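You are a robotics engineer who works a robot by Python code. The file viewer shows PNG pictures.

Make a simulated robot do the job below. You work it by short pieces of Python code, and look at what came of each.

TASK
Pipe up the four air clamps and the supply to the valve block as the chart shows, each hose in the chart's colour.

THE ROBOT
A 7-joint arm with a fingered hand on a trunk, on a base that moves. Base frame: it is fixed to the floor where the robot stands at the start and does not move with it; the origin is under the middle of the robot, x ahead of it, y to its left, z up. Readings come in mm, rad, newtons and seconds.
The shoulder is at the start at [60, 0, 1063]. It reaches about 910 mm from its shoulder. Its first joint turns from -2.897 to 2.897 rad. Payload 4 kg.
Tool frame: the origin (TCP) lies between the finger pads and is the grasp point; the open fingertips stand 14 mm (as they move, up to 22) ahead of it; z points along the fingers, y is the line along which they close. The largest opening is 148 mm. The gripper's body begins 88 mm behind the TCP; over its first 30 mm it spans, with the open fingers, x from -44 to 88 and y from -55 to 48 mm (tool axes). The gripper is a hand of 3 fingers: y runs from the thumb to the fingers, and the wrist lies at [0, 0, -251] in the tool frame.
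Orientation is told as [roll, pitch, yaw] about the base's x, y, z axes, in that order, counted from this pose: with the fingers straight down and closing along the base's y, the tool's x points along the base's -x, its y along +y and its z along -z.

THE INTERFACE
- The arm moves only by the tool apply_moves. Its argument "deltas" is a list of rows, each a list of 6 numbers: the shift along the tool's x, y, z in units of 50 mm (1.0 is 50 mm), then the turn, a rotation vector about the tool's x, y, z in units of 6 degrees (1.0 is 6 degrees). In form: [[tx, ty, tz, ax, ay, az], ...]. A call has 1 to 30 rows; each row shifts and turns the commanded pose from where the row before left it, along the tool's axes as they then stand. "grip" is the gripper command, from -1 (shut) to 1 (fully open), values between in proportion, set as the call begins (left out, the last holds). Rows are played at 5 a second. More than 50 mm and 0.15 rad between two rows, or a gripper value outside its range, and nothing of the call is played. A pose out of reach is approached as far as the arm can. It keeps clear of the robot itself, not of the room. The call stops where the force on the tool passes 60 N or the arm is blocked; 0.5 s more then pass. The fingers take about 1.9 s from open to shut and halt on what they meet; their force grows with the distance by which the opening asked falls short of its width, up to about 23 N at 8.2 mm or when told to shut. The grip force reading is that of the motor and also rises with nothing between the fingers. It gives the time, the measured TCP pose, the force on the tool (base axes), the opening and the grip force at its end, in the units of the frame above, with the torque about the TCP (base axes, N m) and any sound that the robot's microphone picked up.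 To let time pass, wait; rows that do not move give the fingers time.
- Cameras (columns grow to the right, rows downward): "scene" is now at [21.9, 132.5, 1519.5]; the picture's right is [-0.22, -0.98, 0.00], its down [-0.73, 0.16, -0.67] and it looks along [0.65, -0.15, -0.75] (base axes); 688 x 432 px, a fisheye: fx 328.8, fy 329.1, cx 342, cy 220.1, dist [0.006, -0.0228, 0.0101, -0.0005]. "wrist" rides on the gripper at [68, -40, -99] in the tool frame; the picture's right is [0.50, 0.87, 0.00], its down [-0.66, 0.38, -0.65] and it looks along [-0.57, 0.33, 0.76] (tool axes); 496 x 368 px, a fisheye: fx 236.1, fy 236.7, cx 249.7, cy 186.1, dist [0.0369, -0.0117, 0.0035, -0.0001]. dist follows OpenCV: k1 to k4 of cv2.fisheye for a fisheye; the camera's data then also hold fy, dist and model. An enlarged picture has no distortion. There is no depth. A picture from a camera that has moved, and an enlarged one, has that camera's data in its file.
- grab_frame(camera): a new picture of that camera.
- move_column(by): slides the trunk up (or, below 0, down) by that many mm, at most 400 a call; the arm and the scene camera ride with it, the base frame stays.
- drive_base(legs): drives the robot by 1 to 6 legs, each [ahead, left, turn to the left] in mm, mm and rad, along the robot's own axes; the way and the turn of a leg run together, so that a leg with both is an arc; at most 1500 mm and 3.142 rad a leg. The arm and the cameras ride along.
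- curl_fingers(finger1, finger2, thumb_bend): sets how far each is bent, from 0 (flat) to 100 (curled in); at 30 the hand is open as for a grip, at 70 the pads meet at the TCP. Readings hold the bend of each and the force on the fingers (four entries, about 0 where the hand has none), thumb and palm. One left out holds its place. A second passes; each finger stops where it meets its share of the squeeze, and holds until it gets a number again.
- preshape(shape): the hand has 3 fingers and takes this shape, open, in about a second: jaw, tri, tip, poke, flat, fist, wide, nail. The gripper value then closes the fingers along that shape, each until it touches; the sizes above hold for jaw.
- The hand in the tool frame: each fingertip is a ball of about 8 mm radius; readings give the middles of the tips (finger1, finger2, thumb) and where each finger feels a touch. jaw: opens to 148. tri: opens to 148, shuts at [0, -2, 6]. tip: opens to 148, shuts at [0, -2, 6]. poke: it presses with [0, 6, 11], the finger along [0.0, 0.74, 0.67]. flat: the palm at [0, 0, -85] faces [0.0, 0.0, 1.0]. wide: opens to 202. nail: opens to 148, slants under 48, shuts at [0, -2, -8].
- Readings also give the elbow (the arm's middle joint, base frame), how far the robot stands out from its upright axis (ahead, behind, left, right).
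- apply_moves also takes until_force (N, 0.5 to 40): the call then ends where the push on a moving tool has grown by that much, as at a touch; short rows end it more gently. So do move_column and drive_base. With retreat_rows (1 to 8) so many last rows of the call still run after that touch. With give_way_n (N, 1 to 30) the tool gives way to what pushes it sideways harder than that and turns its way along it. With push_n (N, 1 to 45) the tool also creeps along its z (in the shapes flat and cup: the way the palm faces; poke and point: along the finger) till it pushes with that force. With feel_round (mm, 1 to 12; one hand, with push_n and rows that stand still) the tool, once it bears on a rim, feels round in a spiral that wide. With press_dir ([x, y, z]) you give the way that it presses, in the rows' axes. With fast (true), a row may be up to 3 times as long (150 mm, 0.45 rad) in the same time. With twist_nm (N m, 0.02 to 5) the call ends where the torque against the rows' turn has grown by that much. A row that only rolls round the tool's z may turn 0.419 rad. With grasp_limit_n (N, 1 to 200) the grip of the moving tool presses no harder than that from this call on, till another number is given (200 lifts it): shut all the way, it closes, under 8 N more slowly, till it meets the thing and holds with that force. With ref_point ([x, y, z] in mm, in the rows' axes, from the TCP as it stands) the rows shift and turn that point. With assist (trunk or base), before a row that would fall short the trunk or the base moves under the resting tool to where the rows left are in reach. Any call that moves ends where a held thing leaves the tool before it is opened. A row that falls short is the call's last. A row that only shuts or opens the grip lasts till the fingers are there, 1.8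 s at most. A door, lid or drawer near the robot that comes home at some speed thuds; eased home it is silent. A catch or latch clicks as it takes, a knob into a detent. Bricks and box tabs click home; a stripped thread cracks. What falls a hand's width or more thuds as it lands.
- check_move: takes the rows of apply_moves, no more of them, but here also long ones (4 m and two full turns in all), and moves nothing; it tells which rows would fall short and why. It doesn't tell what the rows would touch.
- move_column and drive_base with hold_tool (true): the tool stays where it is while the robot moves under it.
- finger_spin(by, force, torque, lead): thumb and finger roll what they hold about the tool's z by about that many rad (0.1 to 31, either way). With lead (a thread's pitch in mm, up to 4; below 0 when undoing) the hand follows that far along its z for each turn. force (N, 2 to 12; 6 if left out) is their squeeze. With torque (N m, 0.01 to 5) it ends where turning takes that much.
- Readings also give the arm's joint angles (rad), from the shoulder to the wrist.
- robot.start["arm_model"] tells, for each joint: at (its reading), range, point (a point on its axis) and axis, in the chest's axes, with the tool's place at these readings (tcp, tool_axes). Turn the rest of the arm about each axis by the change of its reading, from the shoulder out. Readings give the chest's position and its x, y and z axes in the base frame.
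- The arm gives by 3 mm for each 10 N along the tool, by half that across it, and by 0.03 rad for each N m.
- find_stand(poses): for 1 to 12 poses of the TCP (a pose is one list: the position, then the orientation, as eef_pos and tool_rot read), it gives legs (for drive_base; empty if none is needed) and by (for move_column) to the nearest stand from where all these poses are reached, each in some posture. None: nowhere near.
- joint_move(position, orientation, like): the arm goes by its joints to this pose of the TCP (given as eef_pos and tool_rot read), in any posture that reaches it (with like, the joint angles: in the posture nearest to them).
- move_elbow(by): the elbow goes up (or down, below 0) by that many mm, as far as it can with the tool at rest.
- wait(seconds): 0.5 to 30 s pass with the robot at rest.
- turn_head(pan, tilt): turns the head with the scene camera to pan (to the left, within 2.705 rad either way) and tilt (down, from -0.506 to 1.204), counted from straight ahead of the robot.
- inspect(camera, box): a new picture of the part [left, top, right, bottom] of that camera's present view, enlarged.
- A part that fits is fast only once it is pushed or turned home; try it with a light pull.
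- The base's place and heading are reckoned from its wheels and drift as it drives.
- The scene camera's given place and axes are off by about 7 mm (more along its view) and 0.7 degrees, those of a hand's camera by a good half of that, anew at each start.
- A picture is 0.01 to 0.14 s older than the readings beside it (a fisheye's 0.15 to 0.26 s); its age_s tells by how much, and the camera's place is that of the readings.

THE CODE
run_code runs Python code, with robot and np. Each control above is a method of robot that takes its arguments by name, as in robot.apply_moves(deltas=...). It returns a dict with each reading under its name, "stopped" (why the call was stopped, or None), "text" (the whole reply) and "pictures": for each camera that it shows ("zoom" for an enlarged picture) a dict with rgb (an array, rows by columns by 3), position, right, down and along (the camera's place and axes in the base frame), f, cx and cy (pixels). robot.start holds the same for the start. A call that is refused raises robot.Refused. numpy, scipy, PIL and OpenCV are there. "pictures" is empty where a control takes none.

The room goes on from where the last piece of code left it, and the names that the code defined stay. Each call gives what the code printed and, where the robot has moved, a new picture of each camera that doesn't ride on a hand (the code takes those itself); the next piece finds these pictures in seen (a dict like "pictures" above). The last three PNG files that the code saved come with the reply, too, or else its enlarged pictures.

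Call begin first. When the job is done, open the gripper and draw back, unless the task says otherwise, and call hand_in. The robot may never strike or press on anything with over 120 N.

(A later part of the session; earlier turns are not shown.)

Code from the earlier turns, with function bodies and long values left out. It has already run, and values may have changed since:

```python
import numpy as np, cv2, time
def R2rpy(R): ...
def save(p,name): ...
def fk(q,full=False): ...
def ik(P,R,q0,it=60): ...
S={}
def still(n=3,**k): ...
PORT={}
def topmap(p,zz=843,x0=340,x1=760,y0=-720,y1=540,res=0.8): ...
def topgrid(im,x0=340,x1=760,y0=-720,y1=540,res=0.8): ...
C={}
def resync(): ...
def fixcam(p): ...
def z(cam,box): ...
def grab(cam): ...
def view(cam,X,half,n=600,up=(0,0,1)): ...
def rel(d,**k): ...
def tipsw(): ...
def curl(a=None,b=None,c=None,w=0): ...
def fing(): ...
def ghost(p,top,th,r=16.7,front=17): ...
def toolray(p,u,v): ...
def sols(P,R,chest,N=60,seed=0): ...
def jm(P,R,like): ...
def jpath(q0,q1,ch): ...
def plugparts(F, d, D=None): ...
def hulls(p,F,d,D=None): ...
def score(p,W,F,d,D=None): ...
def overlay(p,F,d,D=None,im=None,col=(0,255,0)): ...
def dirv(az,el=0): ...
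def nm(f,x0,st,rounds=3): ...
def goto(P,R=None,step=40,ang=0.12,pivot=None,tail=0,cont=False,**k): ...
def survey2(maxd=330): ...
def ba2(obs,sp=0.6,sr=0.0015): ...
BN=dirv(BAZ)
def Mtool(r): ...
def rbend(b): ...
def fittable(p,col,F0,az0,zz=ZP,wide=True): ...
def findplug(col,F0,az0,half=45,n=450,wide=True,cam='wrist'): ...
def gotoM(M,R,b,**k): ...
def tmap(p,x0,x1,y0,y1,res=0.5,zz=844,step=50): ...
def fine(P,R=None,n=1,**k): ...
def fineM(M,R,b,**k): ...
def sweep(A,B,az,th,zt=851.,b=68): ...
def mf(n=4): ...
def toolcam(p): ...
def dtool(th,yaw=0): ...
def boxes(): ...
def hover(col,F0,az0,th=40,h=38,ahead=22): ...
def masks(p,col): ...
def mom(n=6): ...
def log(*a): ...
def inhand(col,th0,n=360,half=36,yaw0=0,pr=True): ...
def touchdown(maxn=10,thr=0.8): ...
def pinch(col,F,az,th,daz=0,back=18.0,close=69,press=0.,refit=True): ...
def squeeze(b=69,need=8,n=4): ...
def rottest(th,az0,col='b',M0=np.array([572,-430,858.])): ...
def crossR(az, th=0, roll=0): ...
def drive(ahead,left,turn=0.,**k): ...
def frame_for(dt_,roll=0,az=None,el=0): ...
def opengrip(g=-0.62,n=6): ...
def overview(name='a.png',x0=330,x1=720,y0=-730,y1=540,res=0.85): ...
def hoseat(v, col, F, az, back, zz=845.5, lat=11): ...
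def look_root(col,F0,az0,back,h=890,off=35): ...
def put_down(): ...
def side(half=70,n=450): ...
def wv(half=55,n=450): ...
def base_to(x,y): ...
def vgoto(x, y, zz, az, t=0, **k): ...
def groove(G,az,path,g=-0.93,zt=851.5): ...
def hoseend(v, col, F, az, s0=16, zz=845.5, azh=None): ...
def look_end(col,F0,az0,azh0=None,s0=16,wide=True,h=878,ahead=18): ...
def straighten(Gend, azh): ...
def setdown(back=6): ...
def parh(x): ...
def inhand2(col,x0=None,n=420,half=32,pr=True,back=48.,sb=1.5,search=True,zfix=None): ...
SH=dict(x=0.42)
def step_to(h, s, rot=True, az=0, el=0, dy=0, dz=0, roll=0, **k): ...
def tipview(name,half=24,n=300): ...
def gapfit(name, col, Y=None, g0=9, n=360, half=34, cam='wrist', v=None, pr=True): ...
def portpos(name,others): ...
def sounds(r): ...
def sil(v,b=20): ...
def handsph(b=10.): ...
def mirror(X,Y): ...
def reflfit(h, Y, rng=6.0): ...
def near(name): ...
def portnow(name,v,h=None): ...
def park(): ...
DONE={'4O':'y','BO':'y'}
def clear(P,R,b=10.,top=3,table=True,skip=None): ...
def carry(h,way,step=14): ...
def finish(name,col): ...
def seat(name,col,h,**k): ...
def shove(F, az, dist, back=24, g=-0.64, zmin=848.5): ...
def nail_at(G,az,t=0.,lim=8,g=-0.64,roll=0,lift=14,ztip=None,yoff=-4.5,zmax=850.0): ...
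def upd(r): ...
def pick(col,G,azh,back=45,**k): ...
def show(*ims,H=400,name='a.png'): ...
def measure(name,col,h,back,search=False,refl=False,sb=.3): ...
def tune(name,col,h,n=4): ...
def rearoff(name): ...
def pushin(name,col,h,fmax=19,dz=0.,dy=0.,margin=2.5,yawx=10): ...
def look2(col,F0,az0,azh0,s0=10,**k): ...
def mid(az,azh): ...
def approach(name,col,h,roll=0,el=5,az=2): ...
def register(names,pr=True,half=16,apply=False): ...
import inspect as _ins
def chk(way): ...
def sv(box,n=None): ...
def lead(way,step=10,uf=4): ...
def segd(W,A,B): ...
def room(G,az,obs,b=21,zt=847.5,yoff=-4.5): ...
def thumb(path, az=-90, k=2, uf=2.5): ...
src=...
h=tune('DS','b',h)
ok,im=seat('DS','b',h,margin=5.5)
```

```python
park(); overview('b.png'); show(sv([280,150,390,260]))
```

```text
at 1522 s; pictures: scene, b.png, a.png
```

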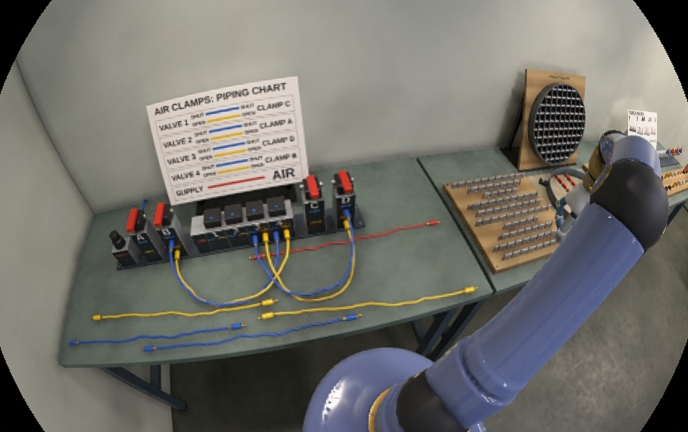

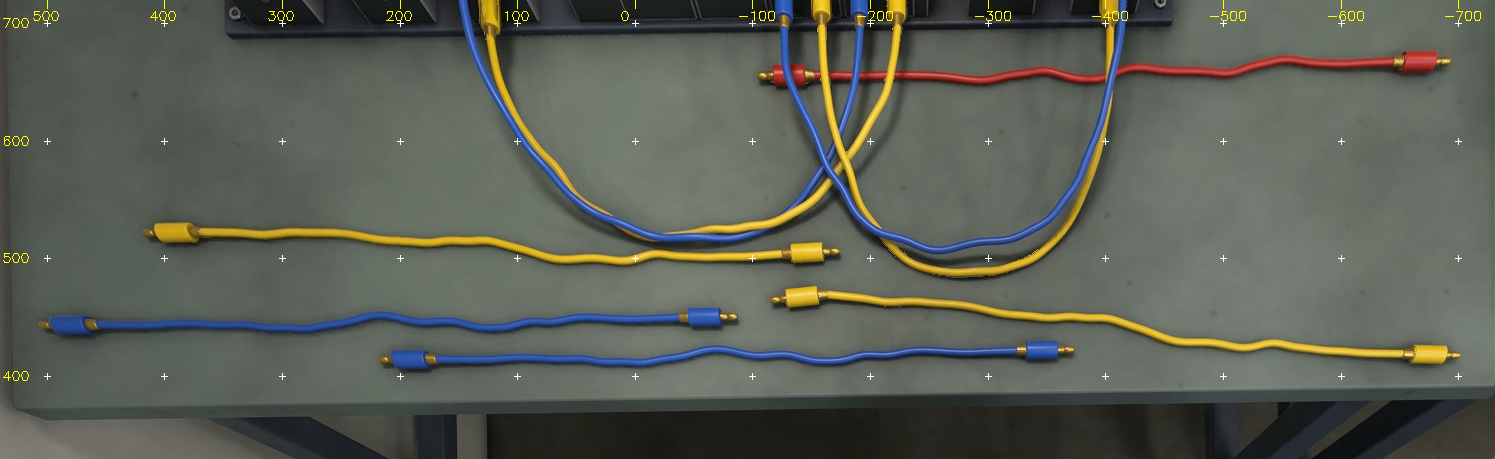

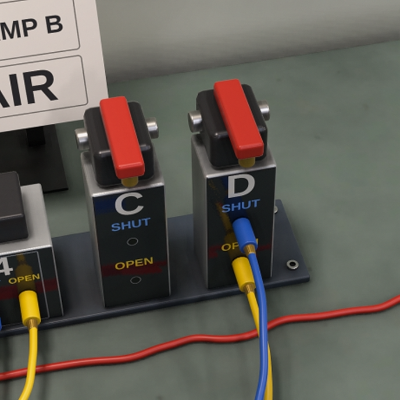

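```python
vgoto(400,-500,1050,0); vgoto(430,-150,1000,90)
r=still(10,grip=1);print(r['fingertips'])
vgoto(420,-120,930,90)
im=tmap(grab('wrist'),370,600,-260,0,res=0.35,zz=846);save(im,'a.png')
```

```text
[[71.2, 41.0, 6.0], [-71.2, 41.0, 6.4], [0.0, -81.6, 6.6]]
at 1532 s; pictures: scene, a.png
```

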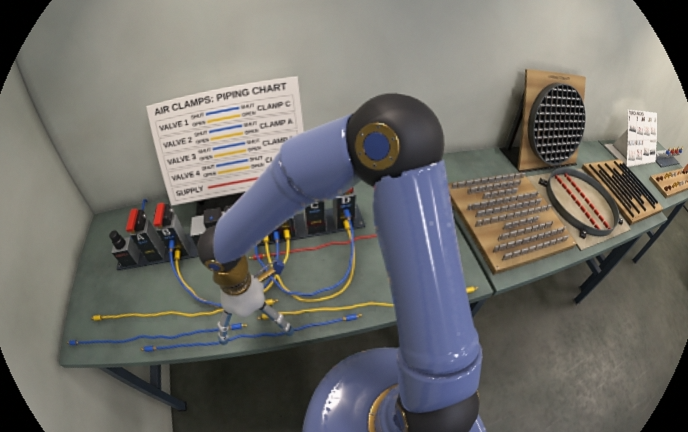

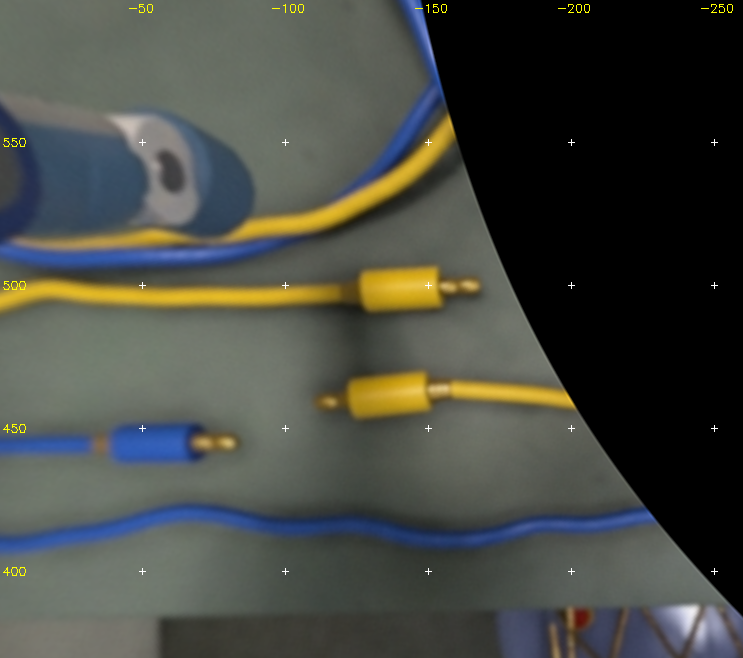

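```python
vgoto(420,-200,1000,60);still(8,grip=-0.6);vgoto(420,-660,980,-92)
F,az,G,azh,im0=look2('y',[413,-680],-93,-93,s0=16)
ok=nail_at(G,mid(az,azh),lift=4)
if ok:
    P=C['P'].copy();goto(P+[22,-14,0],crossR(-88),step=4);goto(P+[40,-26,0],crossR(-86),step=4,tail=2);put_down()
park();overview('b.png');show(im0)
```

```text
F [ 416.8 -669.7  847. ] az -91.4 q 0.96 G [ 418.2 -619.7  845.5] azh -90.3
  F [ 417.9 -670.   847. ] az -90.8 q 0.87 G [ 419.1 -620.   845.5] azh -90.6
  nail z [848.1 848.8 848.7] -> [847.7 847.7 847.7] w 5.9 lifted w 5.5 gf 7.7
at 1568 s; pictures: scene, b.png, a.png
```

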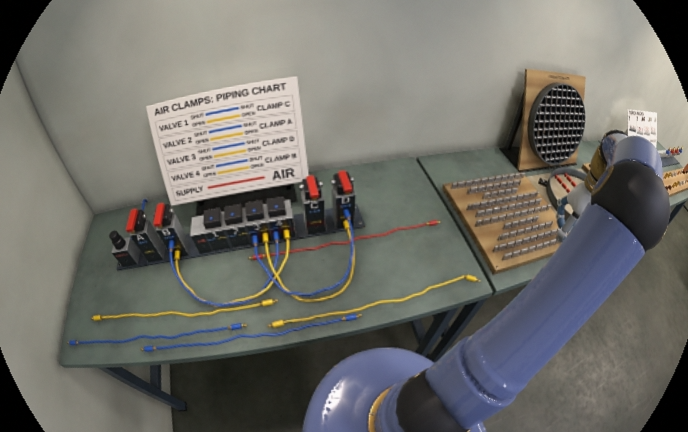

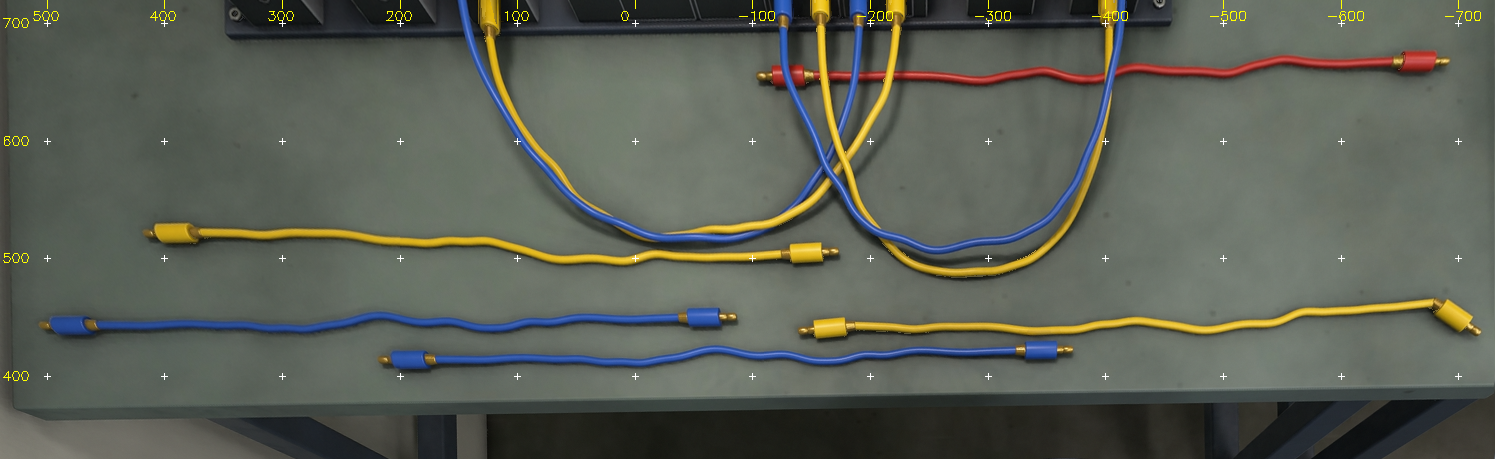

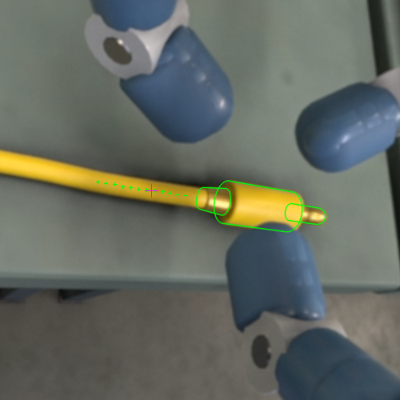

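```python
vgoto(400,-500,1050,0); vgoto(430,-125,980,90)
r=still(10,grip=1)
thumb([(511.5,-124,850.5),(505,-124,849.5),(479,-122,849.5)],az=90)
rel([0,0,60]);still(8,grip=-0.6)
vgoto(470,-110,950,-100)
F,az,G,azh,im0=look2('y',[468,-152],-95,-100,s0=9.6)
im=tmap(grab('wrist'),390,560,-220,-40,res=0.35,zz=846);show(im0,im)
```

```text
land [ 509.3 -123.6  853.8] None
  F [ 467.6 -151.6  847. ] az -98.4 q 0.96 G [ 474.2 -108.5  845.5] azh -97.8
at 1599 s; pictures: scene, a.png
```

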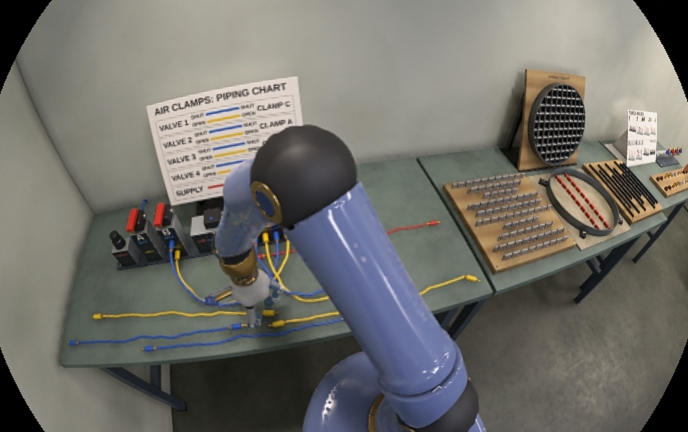

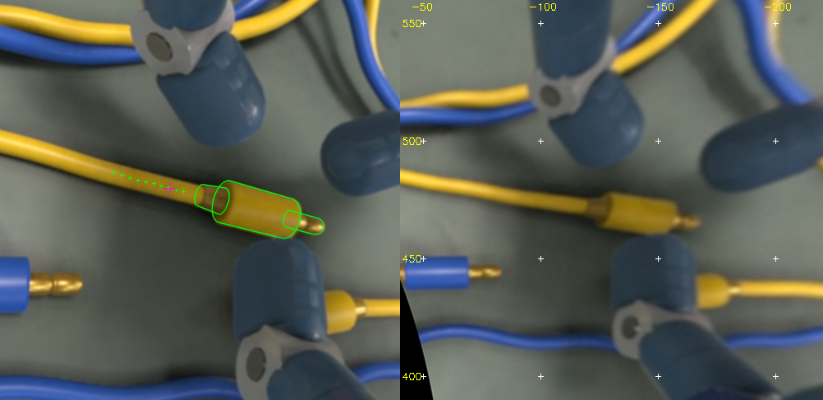

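```python
obs={'loop':([(510,-40,845),(510,-75,845),(514,-97,847),(523,-115,850)],3),'B4':([(415,-40,843),(420,-65,843),(415,-100,843),(414,-150,843)],3),'B3tip':([(444,-65,847),(444,-81,847)],2.5),'Y4':([(436,-137,847),(437,-150,847)],2.5)}
for x in (474,468,464,460): print(x,room((x,-108.5),-100,obs))
F=shove(F,az,10,back=28,zmin=851)
F,az,G,azh,im0=look2('y',F,az,azh,s0=9.6)
print(room(G,mid(az,azh),obs));show(im0)
```

```text
474 {'loop': -3.0, 'B4': 11.5, 'B3tip': 11.1, 'Y4': 23.5}
468 {'loop': 0.9, 'B4': 6.3, 'B3tip': 12.0, 'Y4': 22.7}
464 {'loop': 4.2, 'B4': 3.2, 'B3tip': 12.8, 'Y4': 22.0}
460 {'loop': 7.7, 'B4': 0.5, 'B3tip': 13.6, 'Y4': 21.7}
  shove z [851.9 851.  851. ]
  F [ 456.5 -148.1  847. ] az -104.3 q 0.83 G [ 467.4 -105.8  845.5] azh -102.4
{'loop': -0.0, 'B4': 5.7, 'B3tip': 7.9, 'Y4': 26.7}
at 1607 s; pictures: scene, a.png
```

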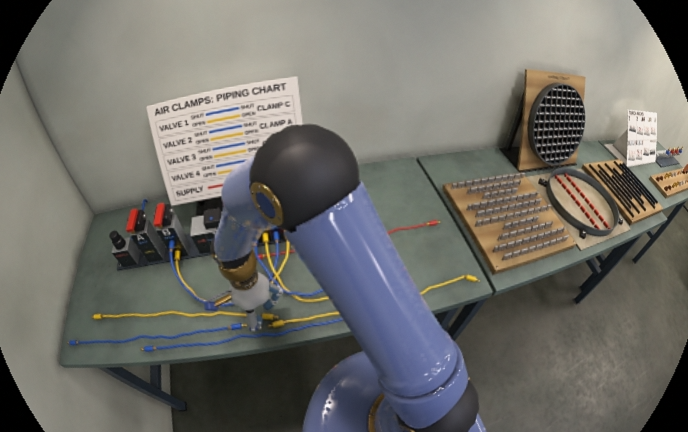

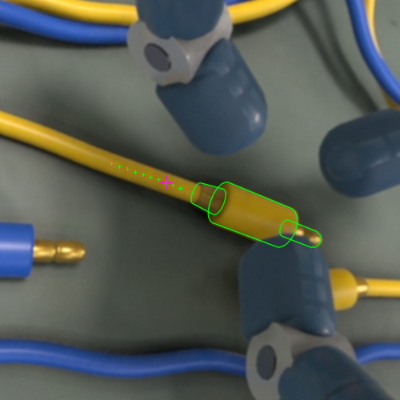

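```python
h,ok=pick('y',G,mid(az,azh),back=46,g=-0.63,lim=10);print(ok,S['r']['fingertips'],S['r']['finger forces'])
show(h['im'])
```

```text
nail z [847.9 846.6 847. ] -> [848.5 849.8 848. ] w 5.3 lifted w 5.2 gf 10.1
  inhand F [-45.5  -4.2  -7.1] el -0.5 yaw -1.7 q 0.84 tip [-60.   -4.7  -7. ] gf 10.1 0.1
True [[9.4, 5.7, -7.9], [-6.3, 5.7, -9.2], [0.0, -10.7, -7.4]] [0.0, 0.1, 0.0, 0.0, 0.1, 0.0]
at 1617 s; pictures: scene, a.png
```

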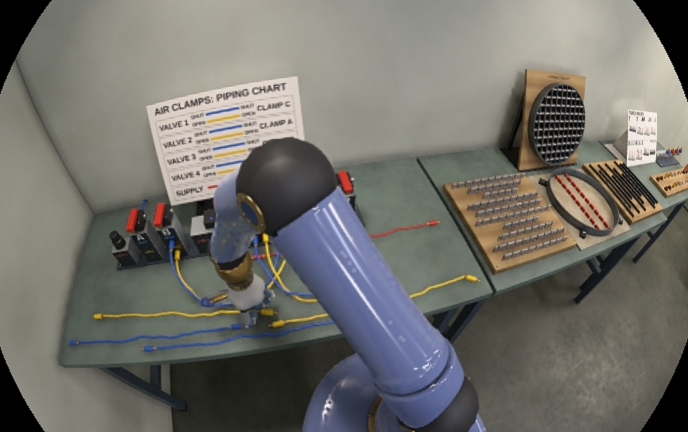

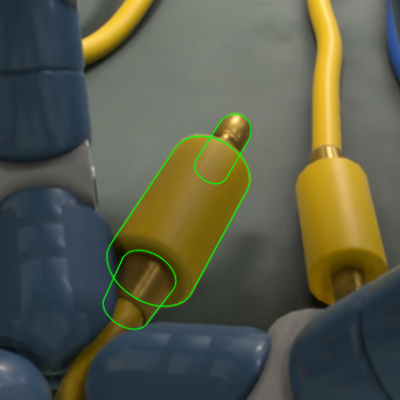

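```python
p=PORT['2O'];print(p)
rel([0,0,30],step=8)
carry(h,[([510,-168,910],-82),([580,-152,918],-52),([635,-112,915],-18,-8),([p[0]-34,p[1]+2,p[2]+8],1,-18)])
print(register([n for n in near('2O') if n not in DONE],apply=True))
h=approach('2O','y',h,roll=-18)
show(h['im'],grab('wrist')['rgb'])
```

```text
[692.186 -95.45  882.972]
  board shift [-3.42  0.1  -0.19] ['2O', '2S', '1S'] [0.29 0.06 0.34]
[0. 0. 0.]
  tip-port [-4.3 -0.2 -0.3] axis az 1.8 el 5.7 hand el 3.1 yaw -5.2 back 46.3 q 0.95 ring 0.80 refl 0.50 (39)
at 1631 s; pictures: scene, a.png
```

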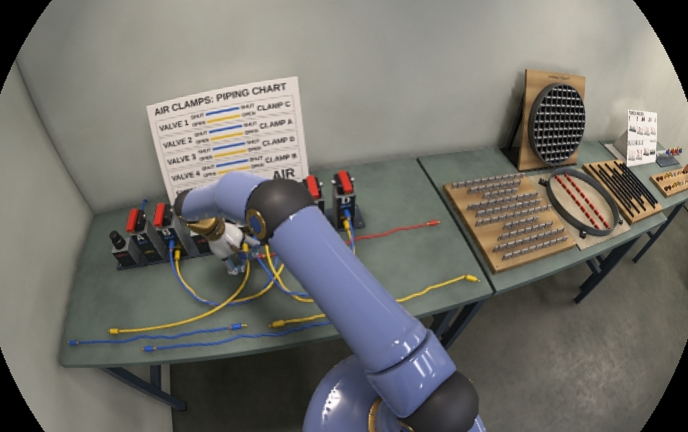

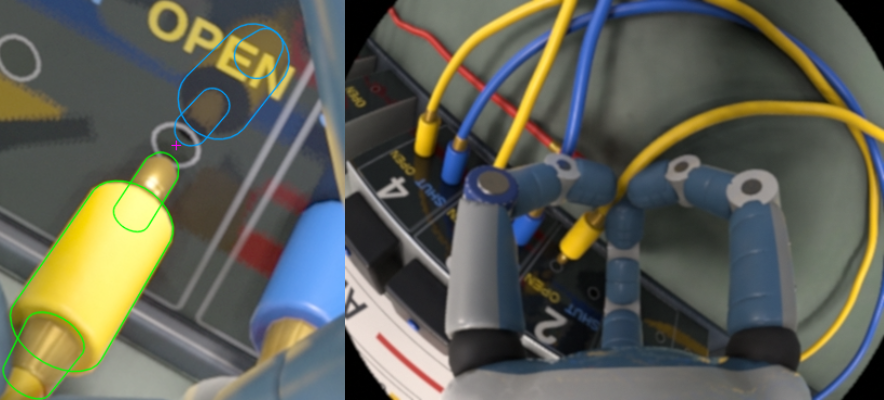

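```python
ok,im=seat('2O','y',h)
print(ok)
show(im)
if ok: park();overview('b.png')
```

```text
lean 11 -0.5:-0.2 1.5:0.1 3:-0.6 4.2:0.9 5.4:1.4 6:0.9 6.6:1.3 7.2:2.4 8.7:3.8 10.2:2.0 11.7:4.1 13.2:5.7 14.7:5.7 16.2:9.0 17.7:10.9 18.7:6.1 ['heard: snap']
  pull [-2.5, -0.5, 1.6, 4.7]
  gap -0.1 az -0.5 el 3.0 [0.  0.1]
  DONE ['4O', 'BO', '4S', 'BS', '3O', 'DO', '3S', 'DS', '2O']
True
at 1670 s; pictures: scene, a.png, b.png
```

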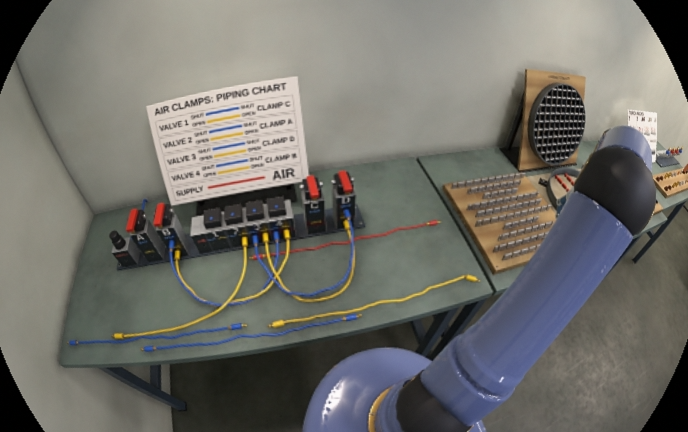

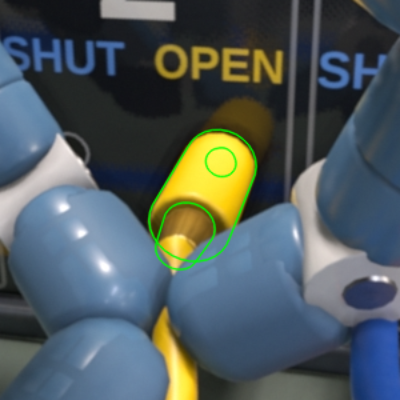

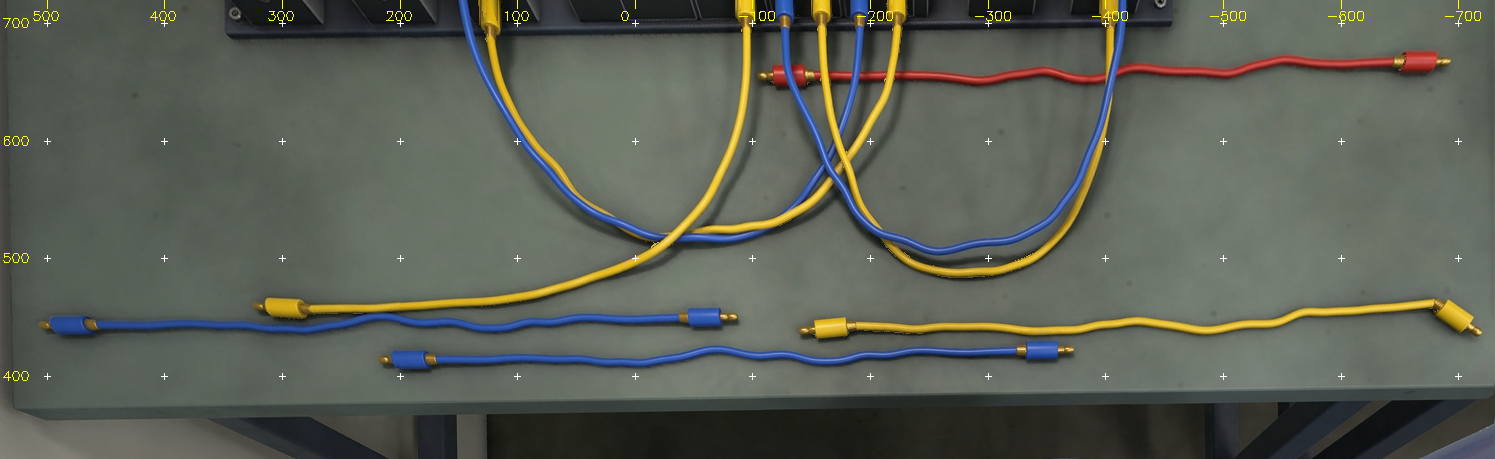

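```python
vgoto(420,-400,1050,-40)
base_to(70,80)
vgoto(480,330,960,-90);r=still(10,grip=1)
im=tmap(grab('wrist'),370,600,120,400,res=0.35,zz=846);save(im,'a.png')
```

```text
base [74.3, 88.1, -0.004]  [422.0, 344.0, 325.0, 327.0]
at 1682 s; pictures: scene, a.png
```

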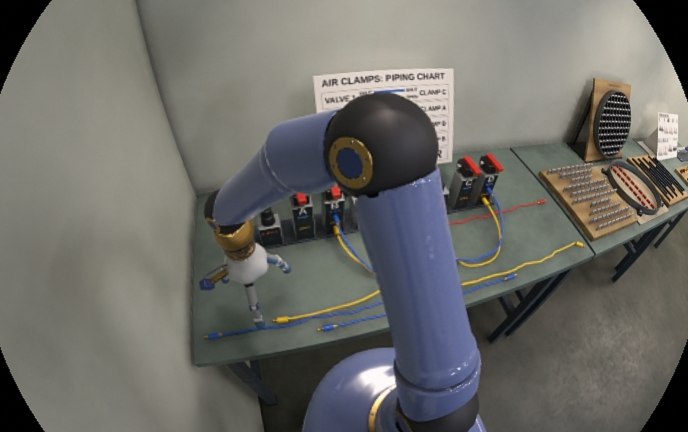

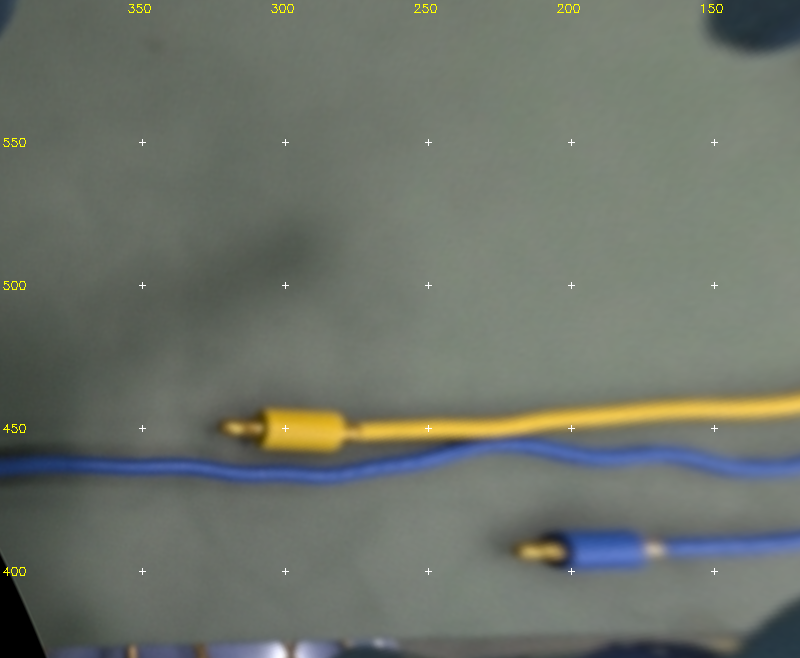

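```python
thumb([(436.5,274,854),(442,274,851.5),(449,274,849.5),(490,272,849.5),(530,264,849.5),(480,272,849.5)][:6],az=-90)
vgoto(500,350,960,-90)
im=tmap(grab('wrist'),370,600,120,400,res=0.35,zz=846);save(im,'a.png')
```

```text
land [437.4 274.2 853.4] None
stopped in row 4: the force on the tool changed by as much as was asked; the commanded pose now lies on the row's line, as far along as the tool got
at 1699 s; pictures: scene, a.png
```

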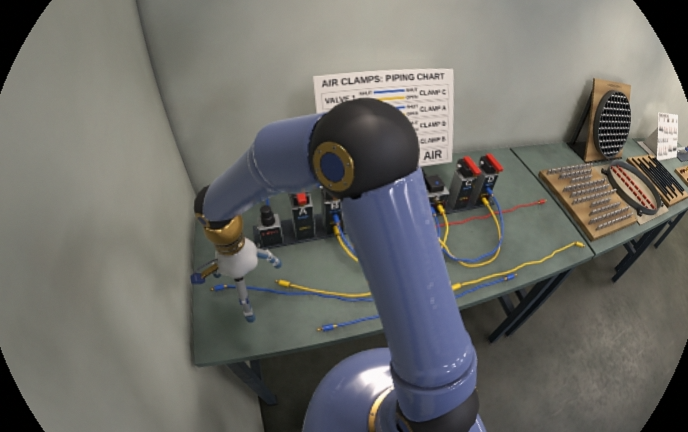

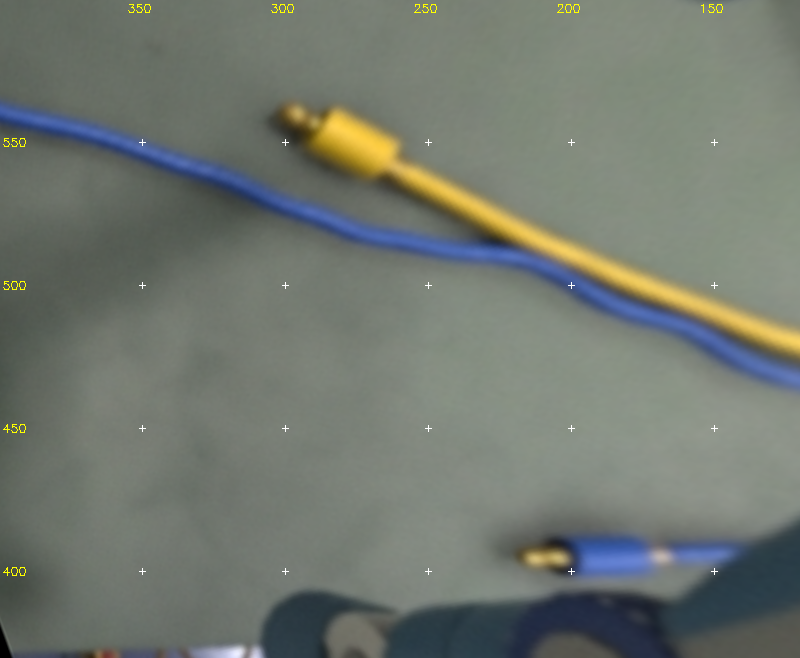

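```python
vgoto(480,345,960,90)
thumb([(566,345,850),(550,345,849.5),(490,345,849.5),(455,345,849.5)],az=90)
rel([0,0,60]);still(8,grip=-0.6)
park();overview('b.png')
```

```text
land [566.8 346.9 849.6] None
at 1731 s; pictures: scene, b.png
```

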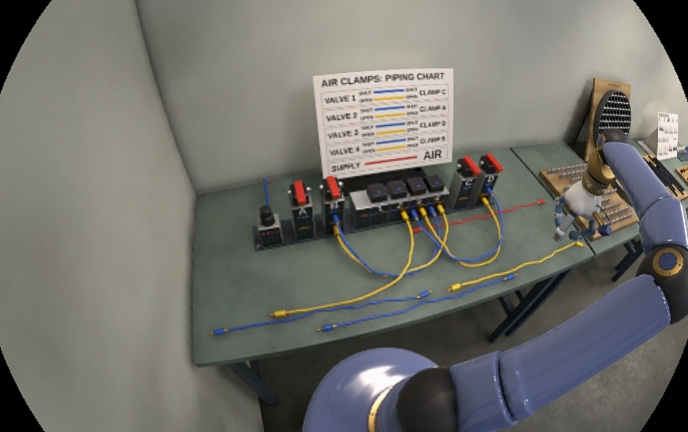

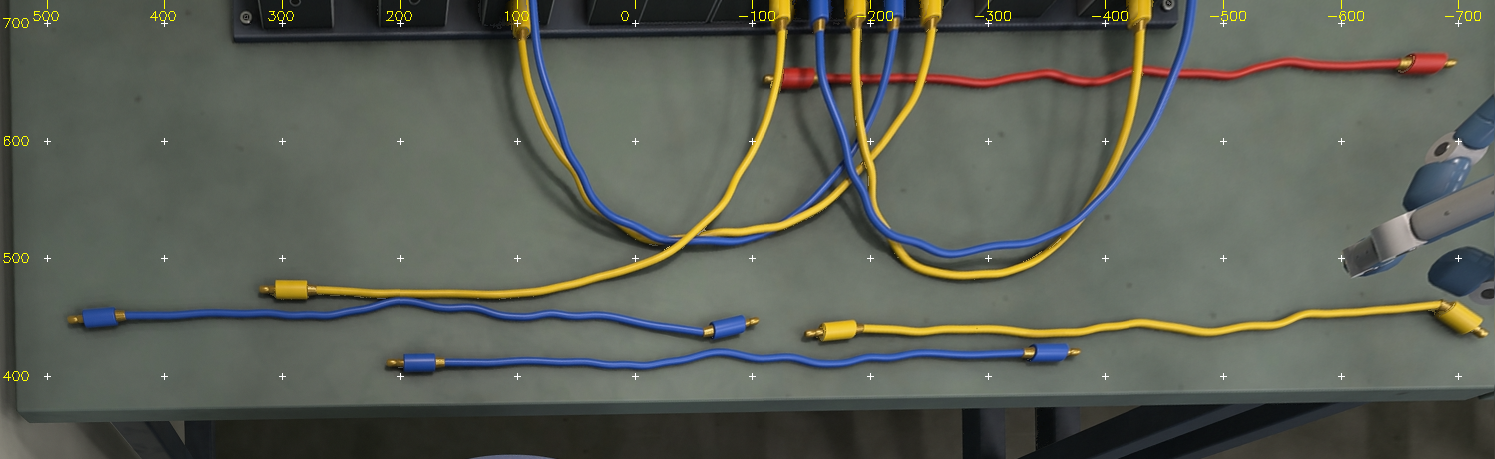

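```python
vgoto(420,100,1050,20);vgoto(400,345,960,90);still(10,grip=1)
thumb([(470,352,850),(460,352,849.5),(435,352,849.5),(414,352,849.5)],az=90)
vgoto(420,290,930,90)
im=tmap(grab('wrist'),360,560,150,500,res=0.4,zz=846);save(im,'a.png')
```

```text
land [470.5 351.2 847.8] None
at 1753 s; pictures: scene, a.png
```

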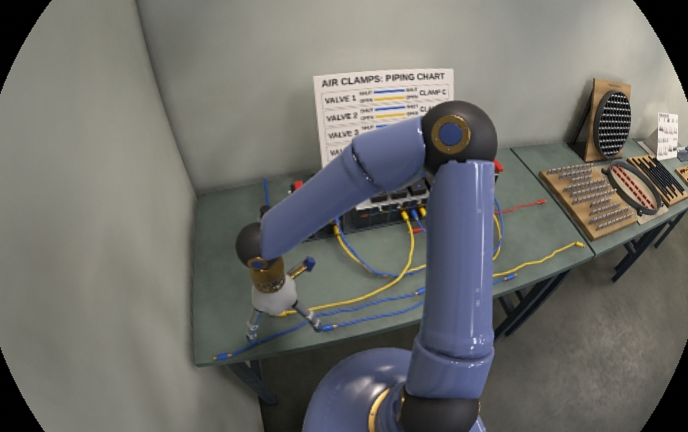

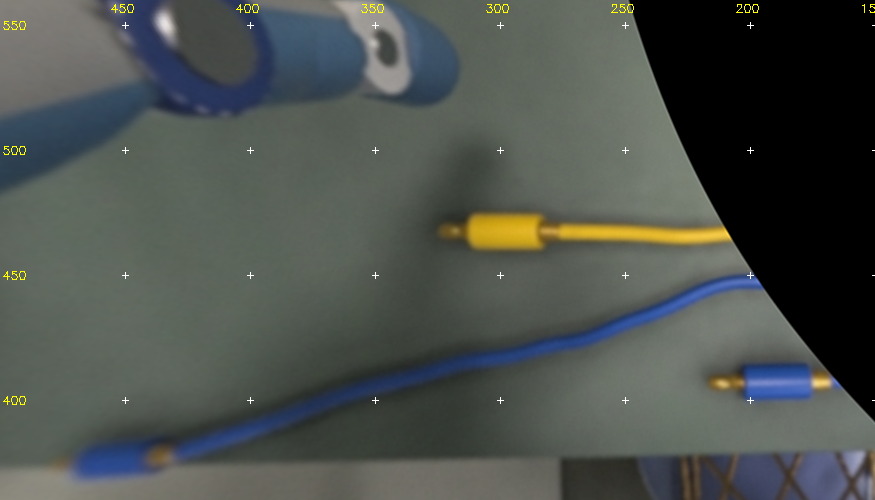

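```python
thumb([(356,446,850),(366,446,849.5),(385,446,849.5)],az=90,k=1)
rel([0,0,50]);park();overview('b.png')
```

```text
land [355.4 445.8 850.4] None
at 1768 s; pictures: scene, b.png
```

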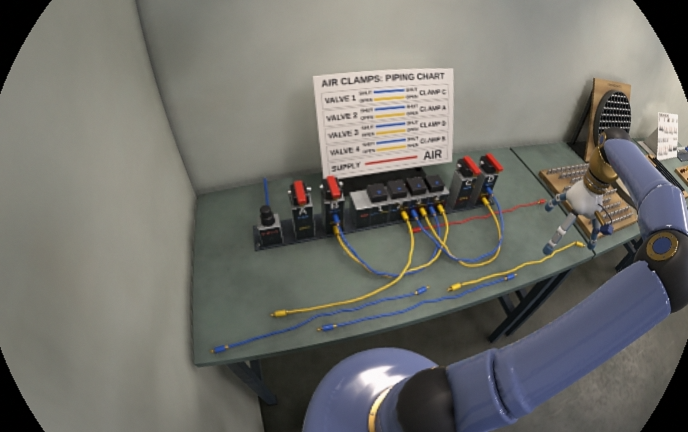

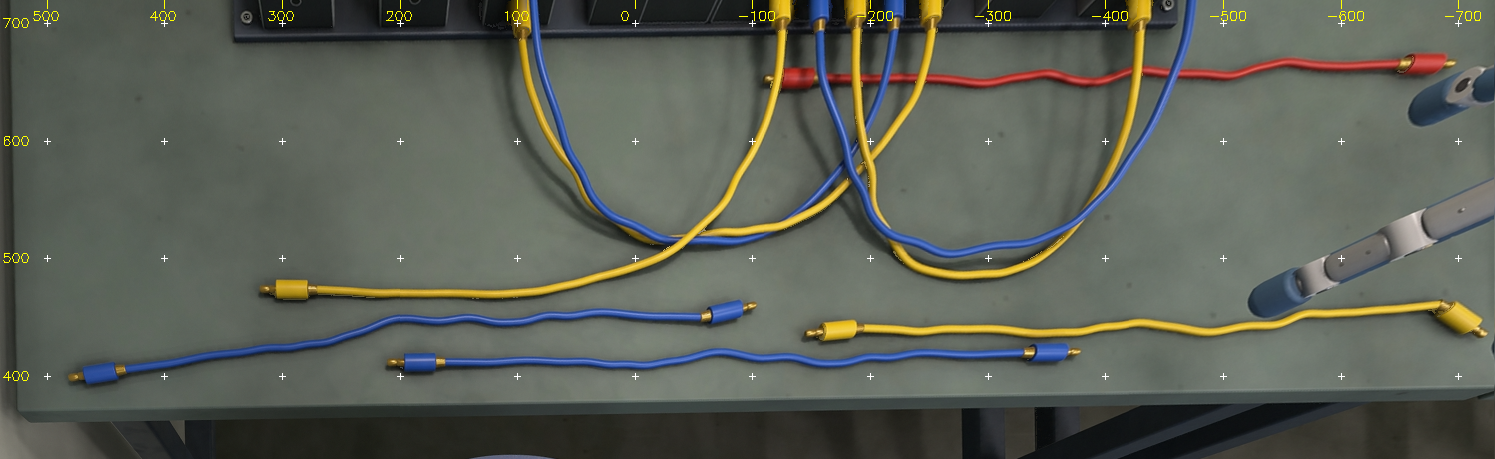

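```python
vgoto(450,100,1050,-70);vgoto(535,280,950,-90)
thumb([(452,276,850),(460,276,849.5),(500,274,849.5),(545,258,849.5),(500,274,849.5),(470,276,849.5)],az=-90)
rel([0,0,50]);still(8,grip=-0.6)
vgoto(470,280,950,88)
F,az,G,azh,im0=look2('y',[475,310],88,88,s0=9.6)
im=tmap(grab('wrist'),380,560,170,370,res=0.4,zz=846);show(im0,im)
```

```text
land [452.3 274.2 849.8] None
goto off by [-1.337  0.583 27.3  ] 0.021 
  hose not traced
  F [484.2 331.  847. ] az 141.5 q -0.03 G [510.5 300.3 845.5] azh 88.0
goto off by [-21.14  -14.877  15.3  ] 0.028 
  hose not traced
  F [500.4 341.5 847. ] az 141.9 q -0.07 G [526.8 311.  845.5] azh 88.0
at 1804 s; pictures: scene, a.png
```

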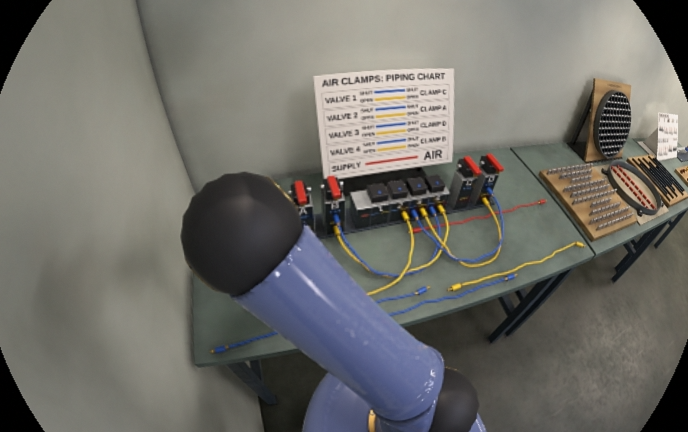

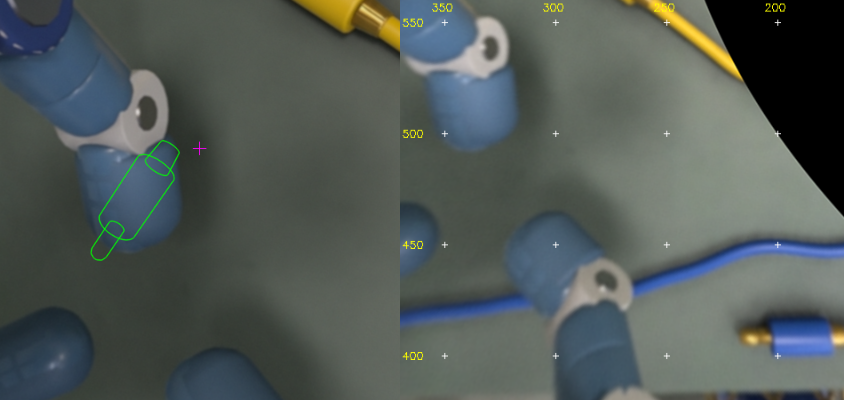

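```python
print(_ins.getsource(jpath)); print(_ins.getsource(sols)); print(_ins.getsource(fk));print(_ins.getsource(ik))
rel([0,0,120],cont=True);vgoto(420,120,1120,30)
print(S['P'],S['q'],S['r']['elbow'])
```

```text
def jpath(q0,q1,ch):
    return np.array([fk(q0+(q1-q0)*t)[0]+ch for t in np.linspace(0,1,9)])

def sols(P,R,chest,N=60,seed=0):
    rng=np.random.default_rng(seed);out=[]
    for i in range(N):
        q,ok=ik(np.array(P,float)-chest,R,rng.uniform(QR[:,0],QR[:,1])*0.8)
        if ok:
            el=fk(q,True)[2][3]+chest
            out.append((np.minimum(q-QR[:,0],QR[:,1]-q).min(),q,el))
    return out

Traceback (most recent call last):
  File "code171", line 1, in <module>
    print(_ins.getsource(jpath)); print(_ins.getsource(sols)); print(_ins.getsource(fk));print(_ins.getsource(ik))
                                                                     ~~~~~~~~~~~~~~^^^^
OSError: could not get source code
at 1804 s; pictures: none, as the robot has not moved
```

```python
rel([0,0,120],cont=True);vgoto(420,120,1120,30)
print(S['P'],S['q'],S['r']['elbow'])
ch=np.array(S['r']['chest position']);q0=np.array(S['q'])
print(fk(q0)[0]+ch, fk(q0,True)[2]+ch)
q1,ok=ik(C['P']-ch,C['R'],np.array([0,0.3,0,1.8,0,1.0,-2.]));print(q1,ok)
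for t in np.linspace(0,1,9):
    q=q0+(q1-q0)*t;o=fk(q,True);print((o[0]+ch).round(),(o[2][3]+ch).round(),(o[2][5]+ch).round())
```

```text
[ 419.3  115.  1115.6] [ 1.934  0.325  2.215  2.183 -0.278  1.168 -1.686] [128.1, 1.6, 1459.2]
[ 418.905  116.566 1117.146] [[ 132.6     89.6    972.9  ]
 [ 132.6     89.6   1134.8  ]
 [ 121.116   59.481 1230.47 ]
 [ 129.082   -1.745 1460.831]
 [ 232.695   33.293 1453.05 ]
 [ 418.036  115.561 1367.842]
 [ 418.282  115.84  1297.843]]
[-0.053 -0.167  0.047  2.17   0.009  1.139 -1.999] True
[ 419.  117. 1117.] [ 129.   -2. 1461.] [ 418.  116. 1368.]
[ 415.  120. 1091.] [ 158.   11. 1463.] [ 438.  121. 1340.]
[ 410.  121. 1072.] [ 177.   31. 1465.] [ 451.  128. 1319.]
[ 408.  119. 1062.] [ 186.   54. 1467.] [ 458.  135. 1308.]
[ 408.  116. 1062.] [ 184.   75. 1469.] [ 458.  139. 1306.]
[ 410.  114. 1069.] [ 173.   92. 1471.] [ 454.  142. 1314.]
[ 414.  115. 1083.] [ 155.  101. 1472.] [ 445.  140. 1330.]
[ 417.  117. 1101.] [ 134.  101. 1473.] [ 433.  133. 1350.]
[ 420.  120. 1120.] [ 112.   90. 1473.] [ 420.  120. 1371.]
at 1808 s; pictures: scene
```

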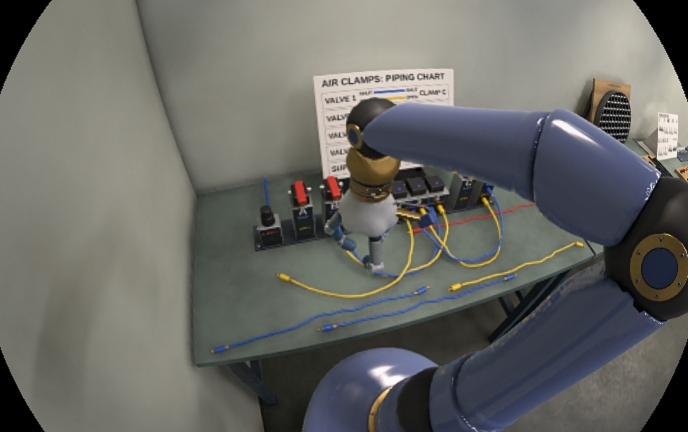

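```python
Pn=np.array([500,130,1100.]);q1,ok=ik(Pn-ch,crossR(30),np.array([0,0.3,0,1.8,0,1.0,-2.]));print(q1,ok)
jm(Pn,crossR(30),q1)
vgoto(545,250,960,55);print(S['q'])
F,az,G,azh,im0=look2('y',[575,290],55,55,s0=9.6)
print(S['q']);show(im0)
```

```text
[-0.066  0.087  0.047  1.962 -0.005  1.093 -1.98 ] True
jm [ 500.5  129.5 1100. ] [ 0.012  0.087  0.136  1.958 -0.016  1.096 -1.97 ] [201.1, 96.0, 1466.7] 
[-0.229  0.482  0.182  1.887 -0.119  0.782 -2.059]
  F [577.5 283.8 847. ] az 54.9 q 0.78 G [551.9 248.6 845.5] azh 53.4
[-0.279  0.695  0.159  1.822 -0.171  0.635 -1.995]
at 1814 s; pictures: scene, a.png
```

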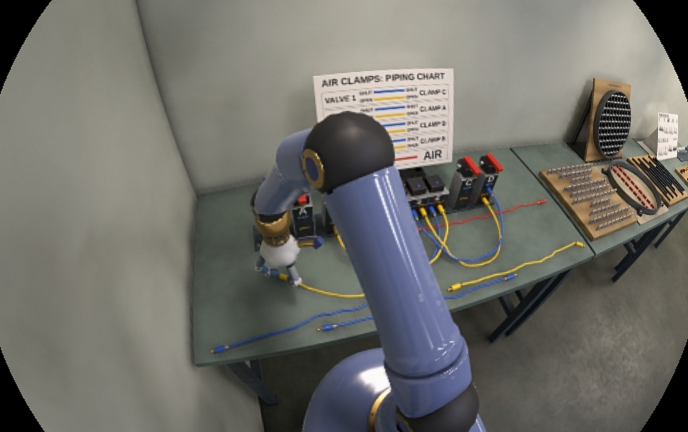

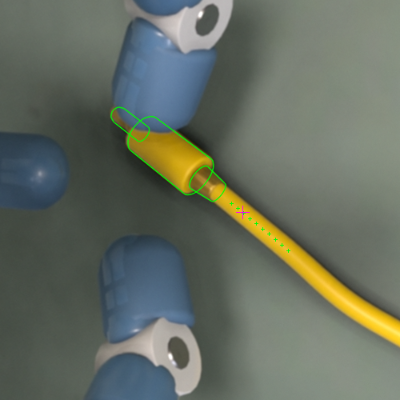

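```python
h,ok=pick('y',G,mid(az,azh),back=46,g=-0.63,lim=10);print(ok,S['r']['fingertips'],S['r']['finger forces'])
im1=h['im']
if ok:
    p=PORT['AO'];print(p)
    rel([0,0,20],step=8)
    carry(h,[([610,260,890],35),([p[0]-36,p[1]+4,p[2]+7],3,0)])
    print(register([n for n in near('AO') if n not in DONE],apply=True))
    show(im1,grab('wrist')['rgb'])
else: show(im1)
```

```text
nail z [847.5 847.5 847.6] -> [848.1 847.3 847.7] w 4.2 lifted w 4.0 gf 4.6
  inhand F [-44.7  -5.4  -2. ] el -6.1 yaw 0.3 q 0.92 tip [-59.1  -5.3  -0.5] gf 4.6 0.1
True [[6.1, 4.6, -8.4], [-4.1, 4.1, -7.6], [-0.2, -14.0, -8.0]] [0.0, 0.1, 0.0, 0.0, 0.0, 0.0]
[684.355 194.619 877.972]
  board shift [-1.11  2.13 -0.64] ['AO', 'AS', 'SUP'] [0.23 0.06 0.29]
[0. 0. 0.]
at 1829 s; pictures: scene, a.png
```

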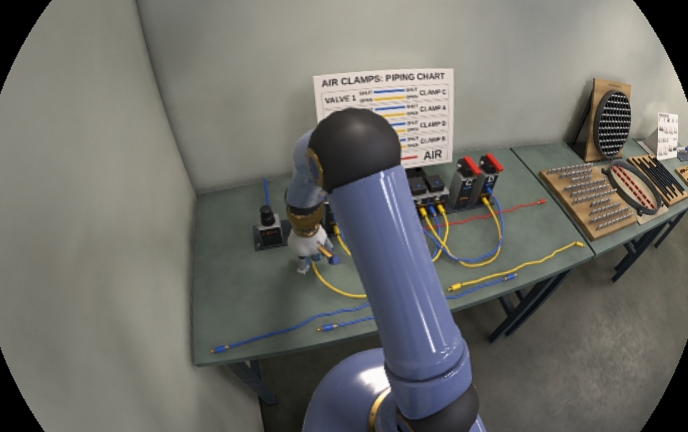

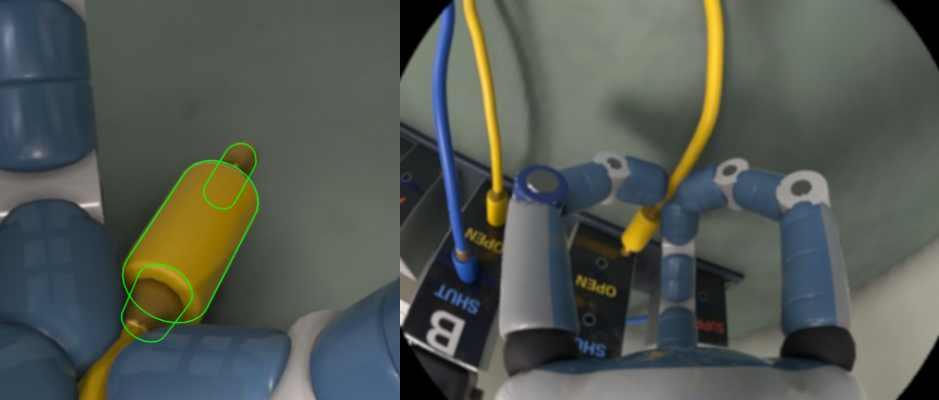

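```python
h=approach('AO','y',h)
im1=h['im'];t,sc,u=reflfit(h,SH['Y'],4.5);print(t,sc)
if sc>17 and abs(t)<1.3 and np.hypot(*h['e'][1:])<1.0:
    ok,im=seat('AO','y',h,margin=3.5);print(ok);show(im1,im)
else: show(im1)
```

```text
tip-port [-5.4 -0.4 -0.2] axis az 2.3 el 4.1 hand el -5.3 yaw 1.1 back 46.0 q 0.95 ring 0.80 refl -2.50 (14)
  tip-port [-6.9 -1.1  2. ] axis az 2.4 el 4.5 hand el -4.9 yaw 1.2 back 43.3 q 0.95 ring 0.76 refl -3.50 (19)
  tip-port [-4.3  0.1  0.4] axis az 3.0 el 2.5 hand el -6.9 yaw 1.7 back 43.1 q 0.93 ring 0.75 refl -0.25 (43)
0.0 42.614323
   lean 9 -0.5:0.2 1.5:-0.0 3:-0.1 4.2:0.2 5.4:0.9 6.6:2.8 7.2:3.1 7.8:4.0 8.4:3.7 9.9:4.9 11.4:3.5 12.9:6.5 14.4:8.1 15.9:11.6 17.4:13.9 18.9:17.3 19.9:17.6 20.9:17.7 21.9:17.8 22.9:15.4 ['heard: snap']
  pull [-7.7, -5.0, -2.3, -0.9, 1.6, 4.1]
  gap -0.2 az 0.3 el 0.9 [0.1 0.2]
  DONE ['4O', 'BO', '4S', 'BS', '3O', 'DO', '3S', 'DS', '2O', 'AO']
True
at 1874 s; pictures: scene, a.png
```

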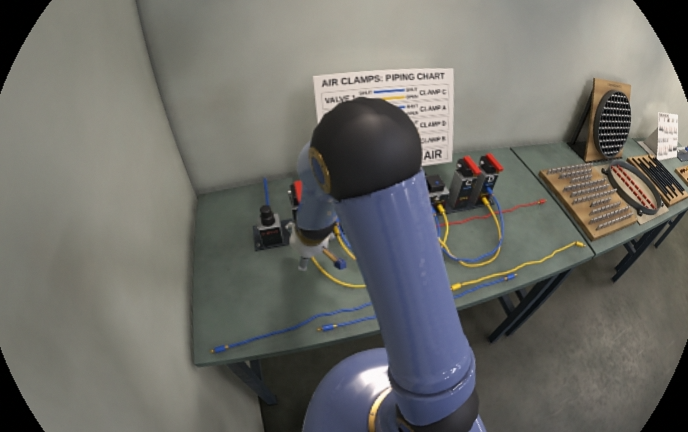

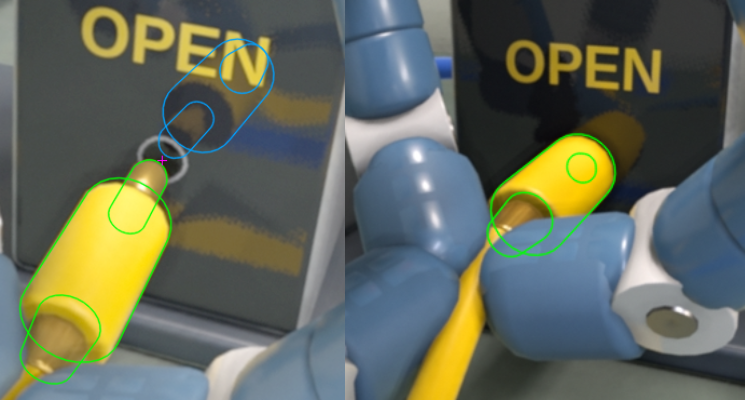

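```python
def park():
    vgoto(min(C['P'][0],560),C['P'][1],max(C['P'][2],960),np.degrees(R2rpy(C['R'])[2]))
    bx,by,_=S['r']['robot x, y, heading'];vgoto(520,by-250,1040,-30);vgoto(400,by-500,1080,-40);print('q',S['q'])
park();overview('b.png')
```

```text
q [ 0.85   0.726 -0.421  1.1    0.279  1.37  -2.11 ]
at 1880 s; pictures: scene, b.png
```

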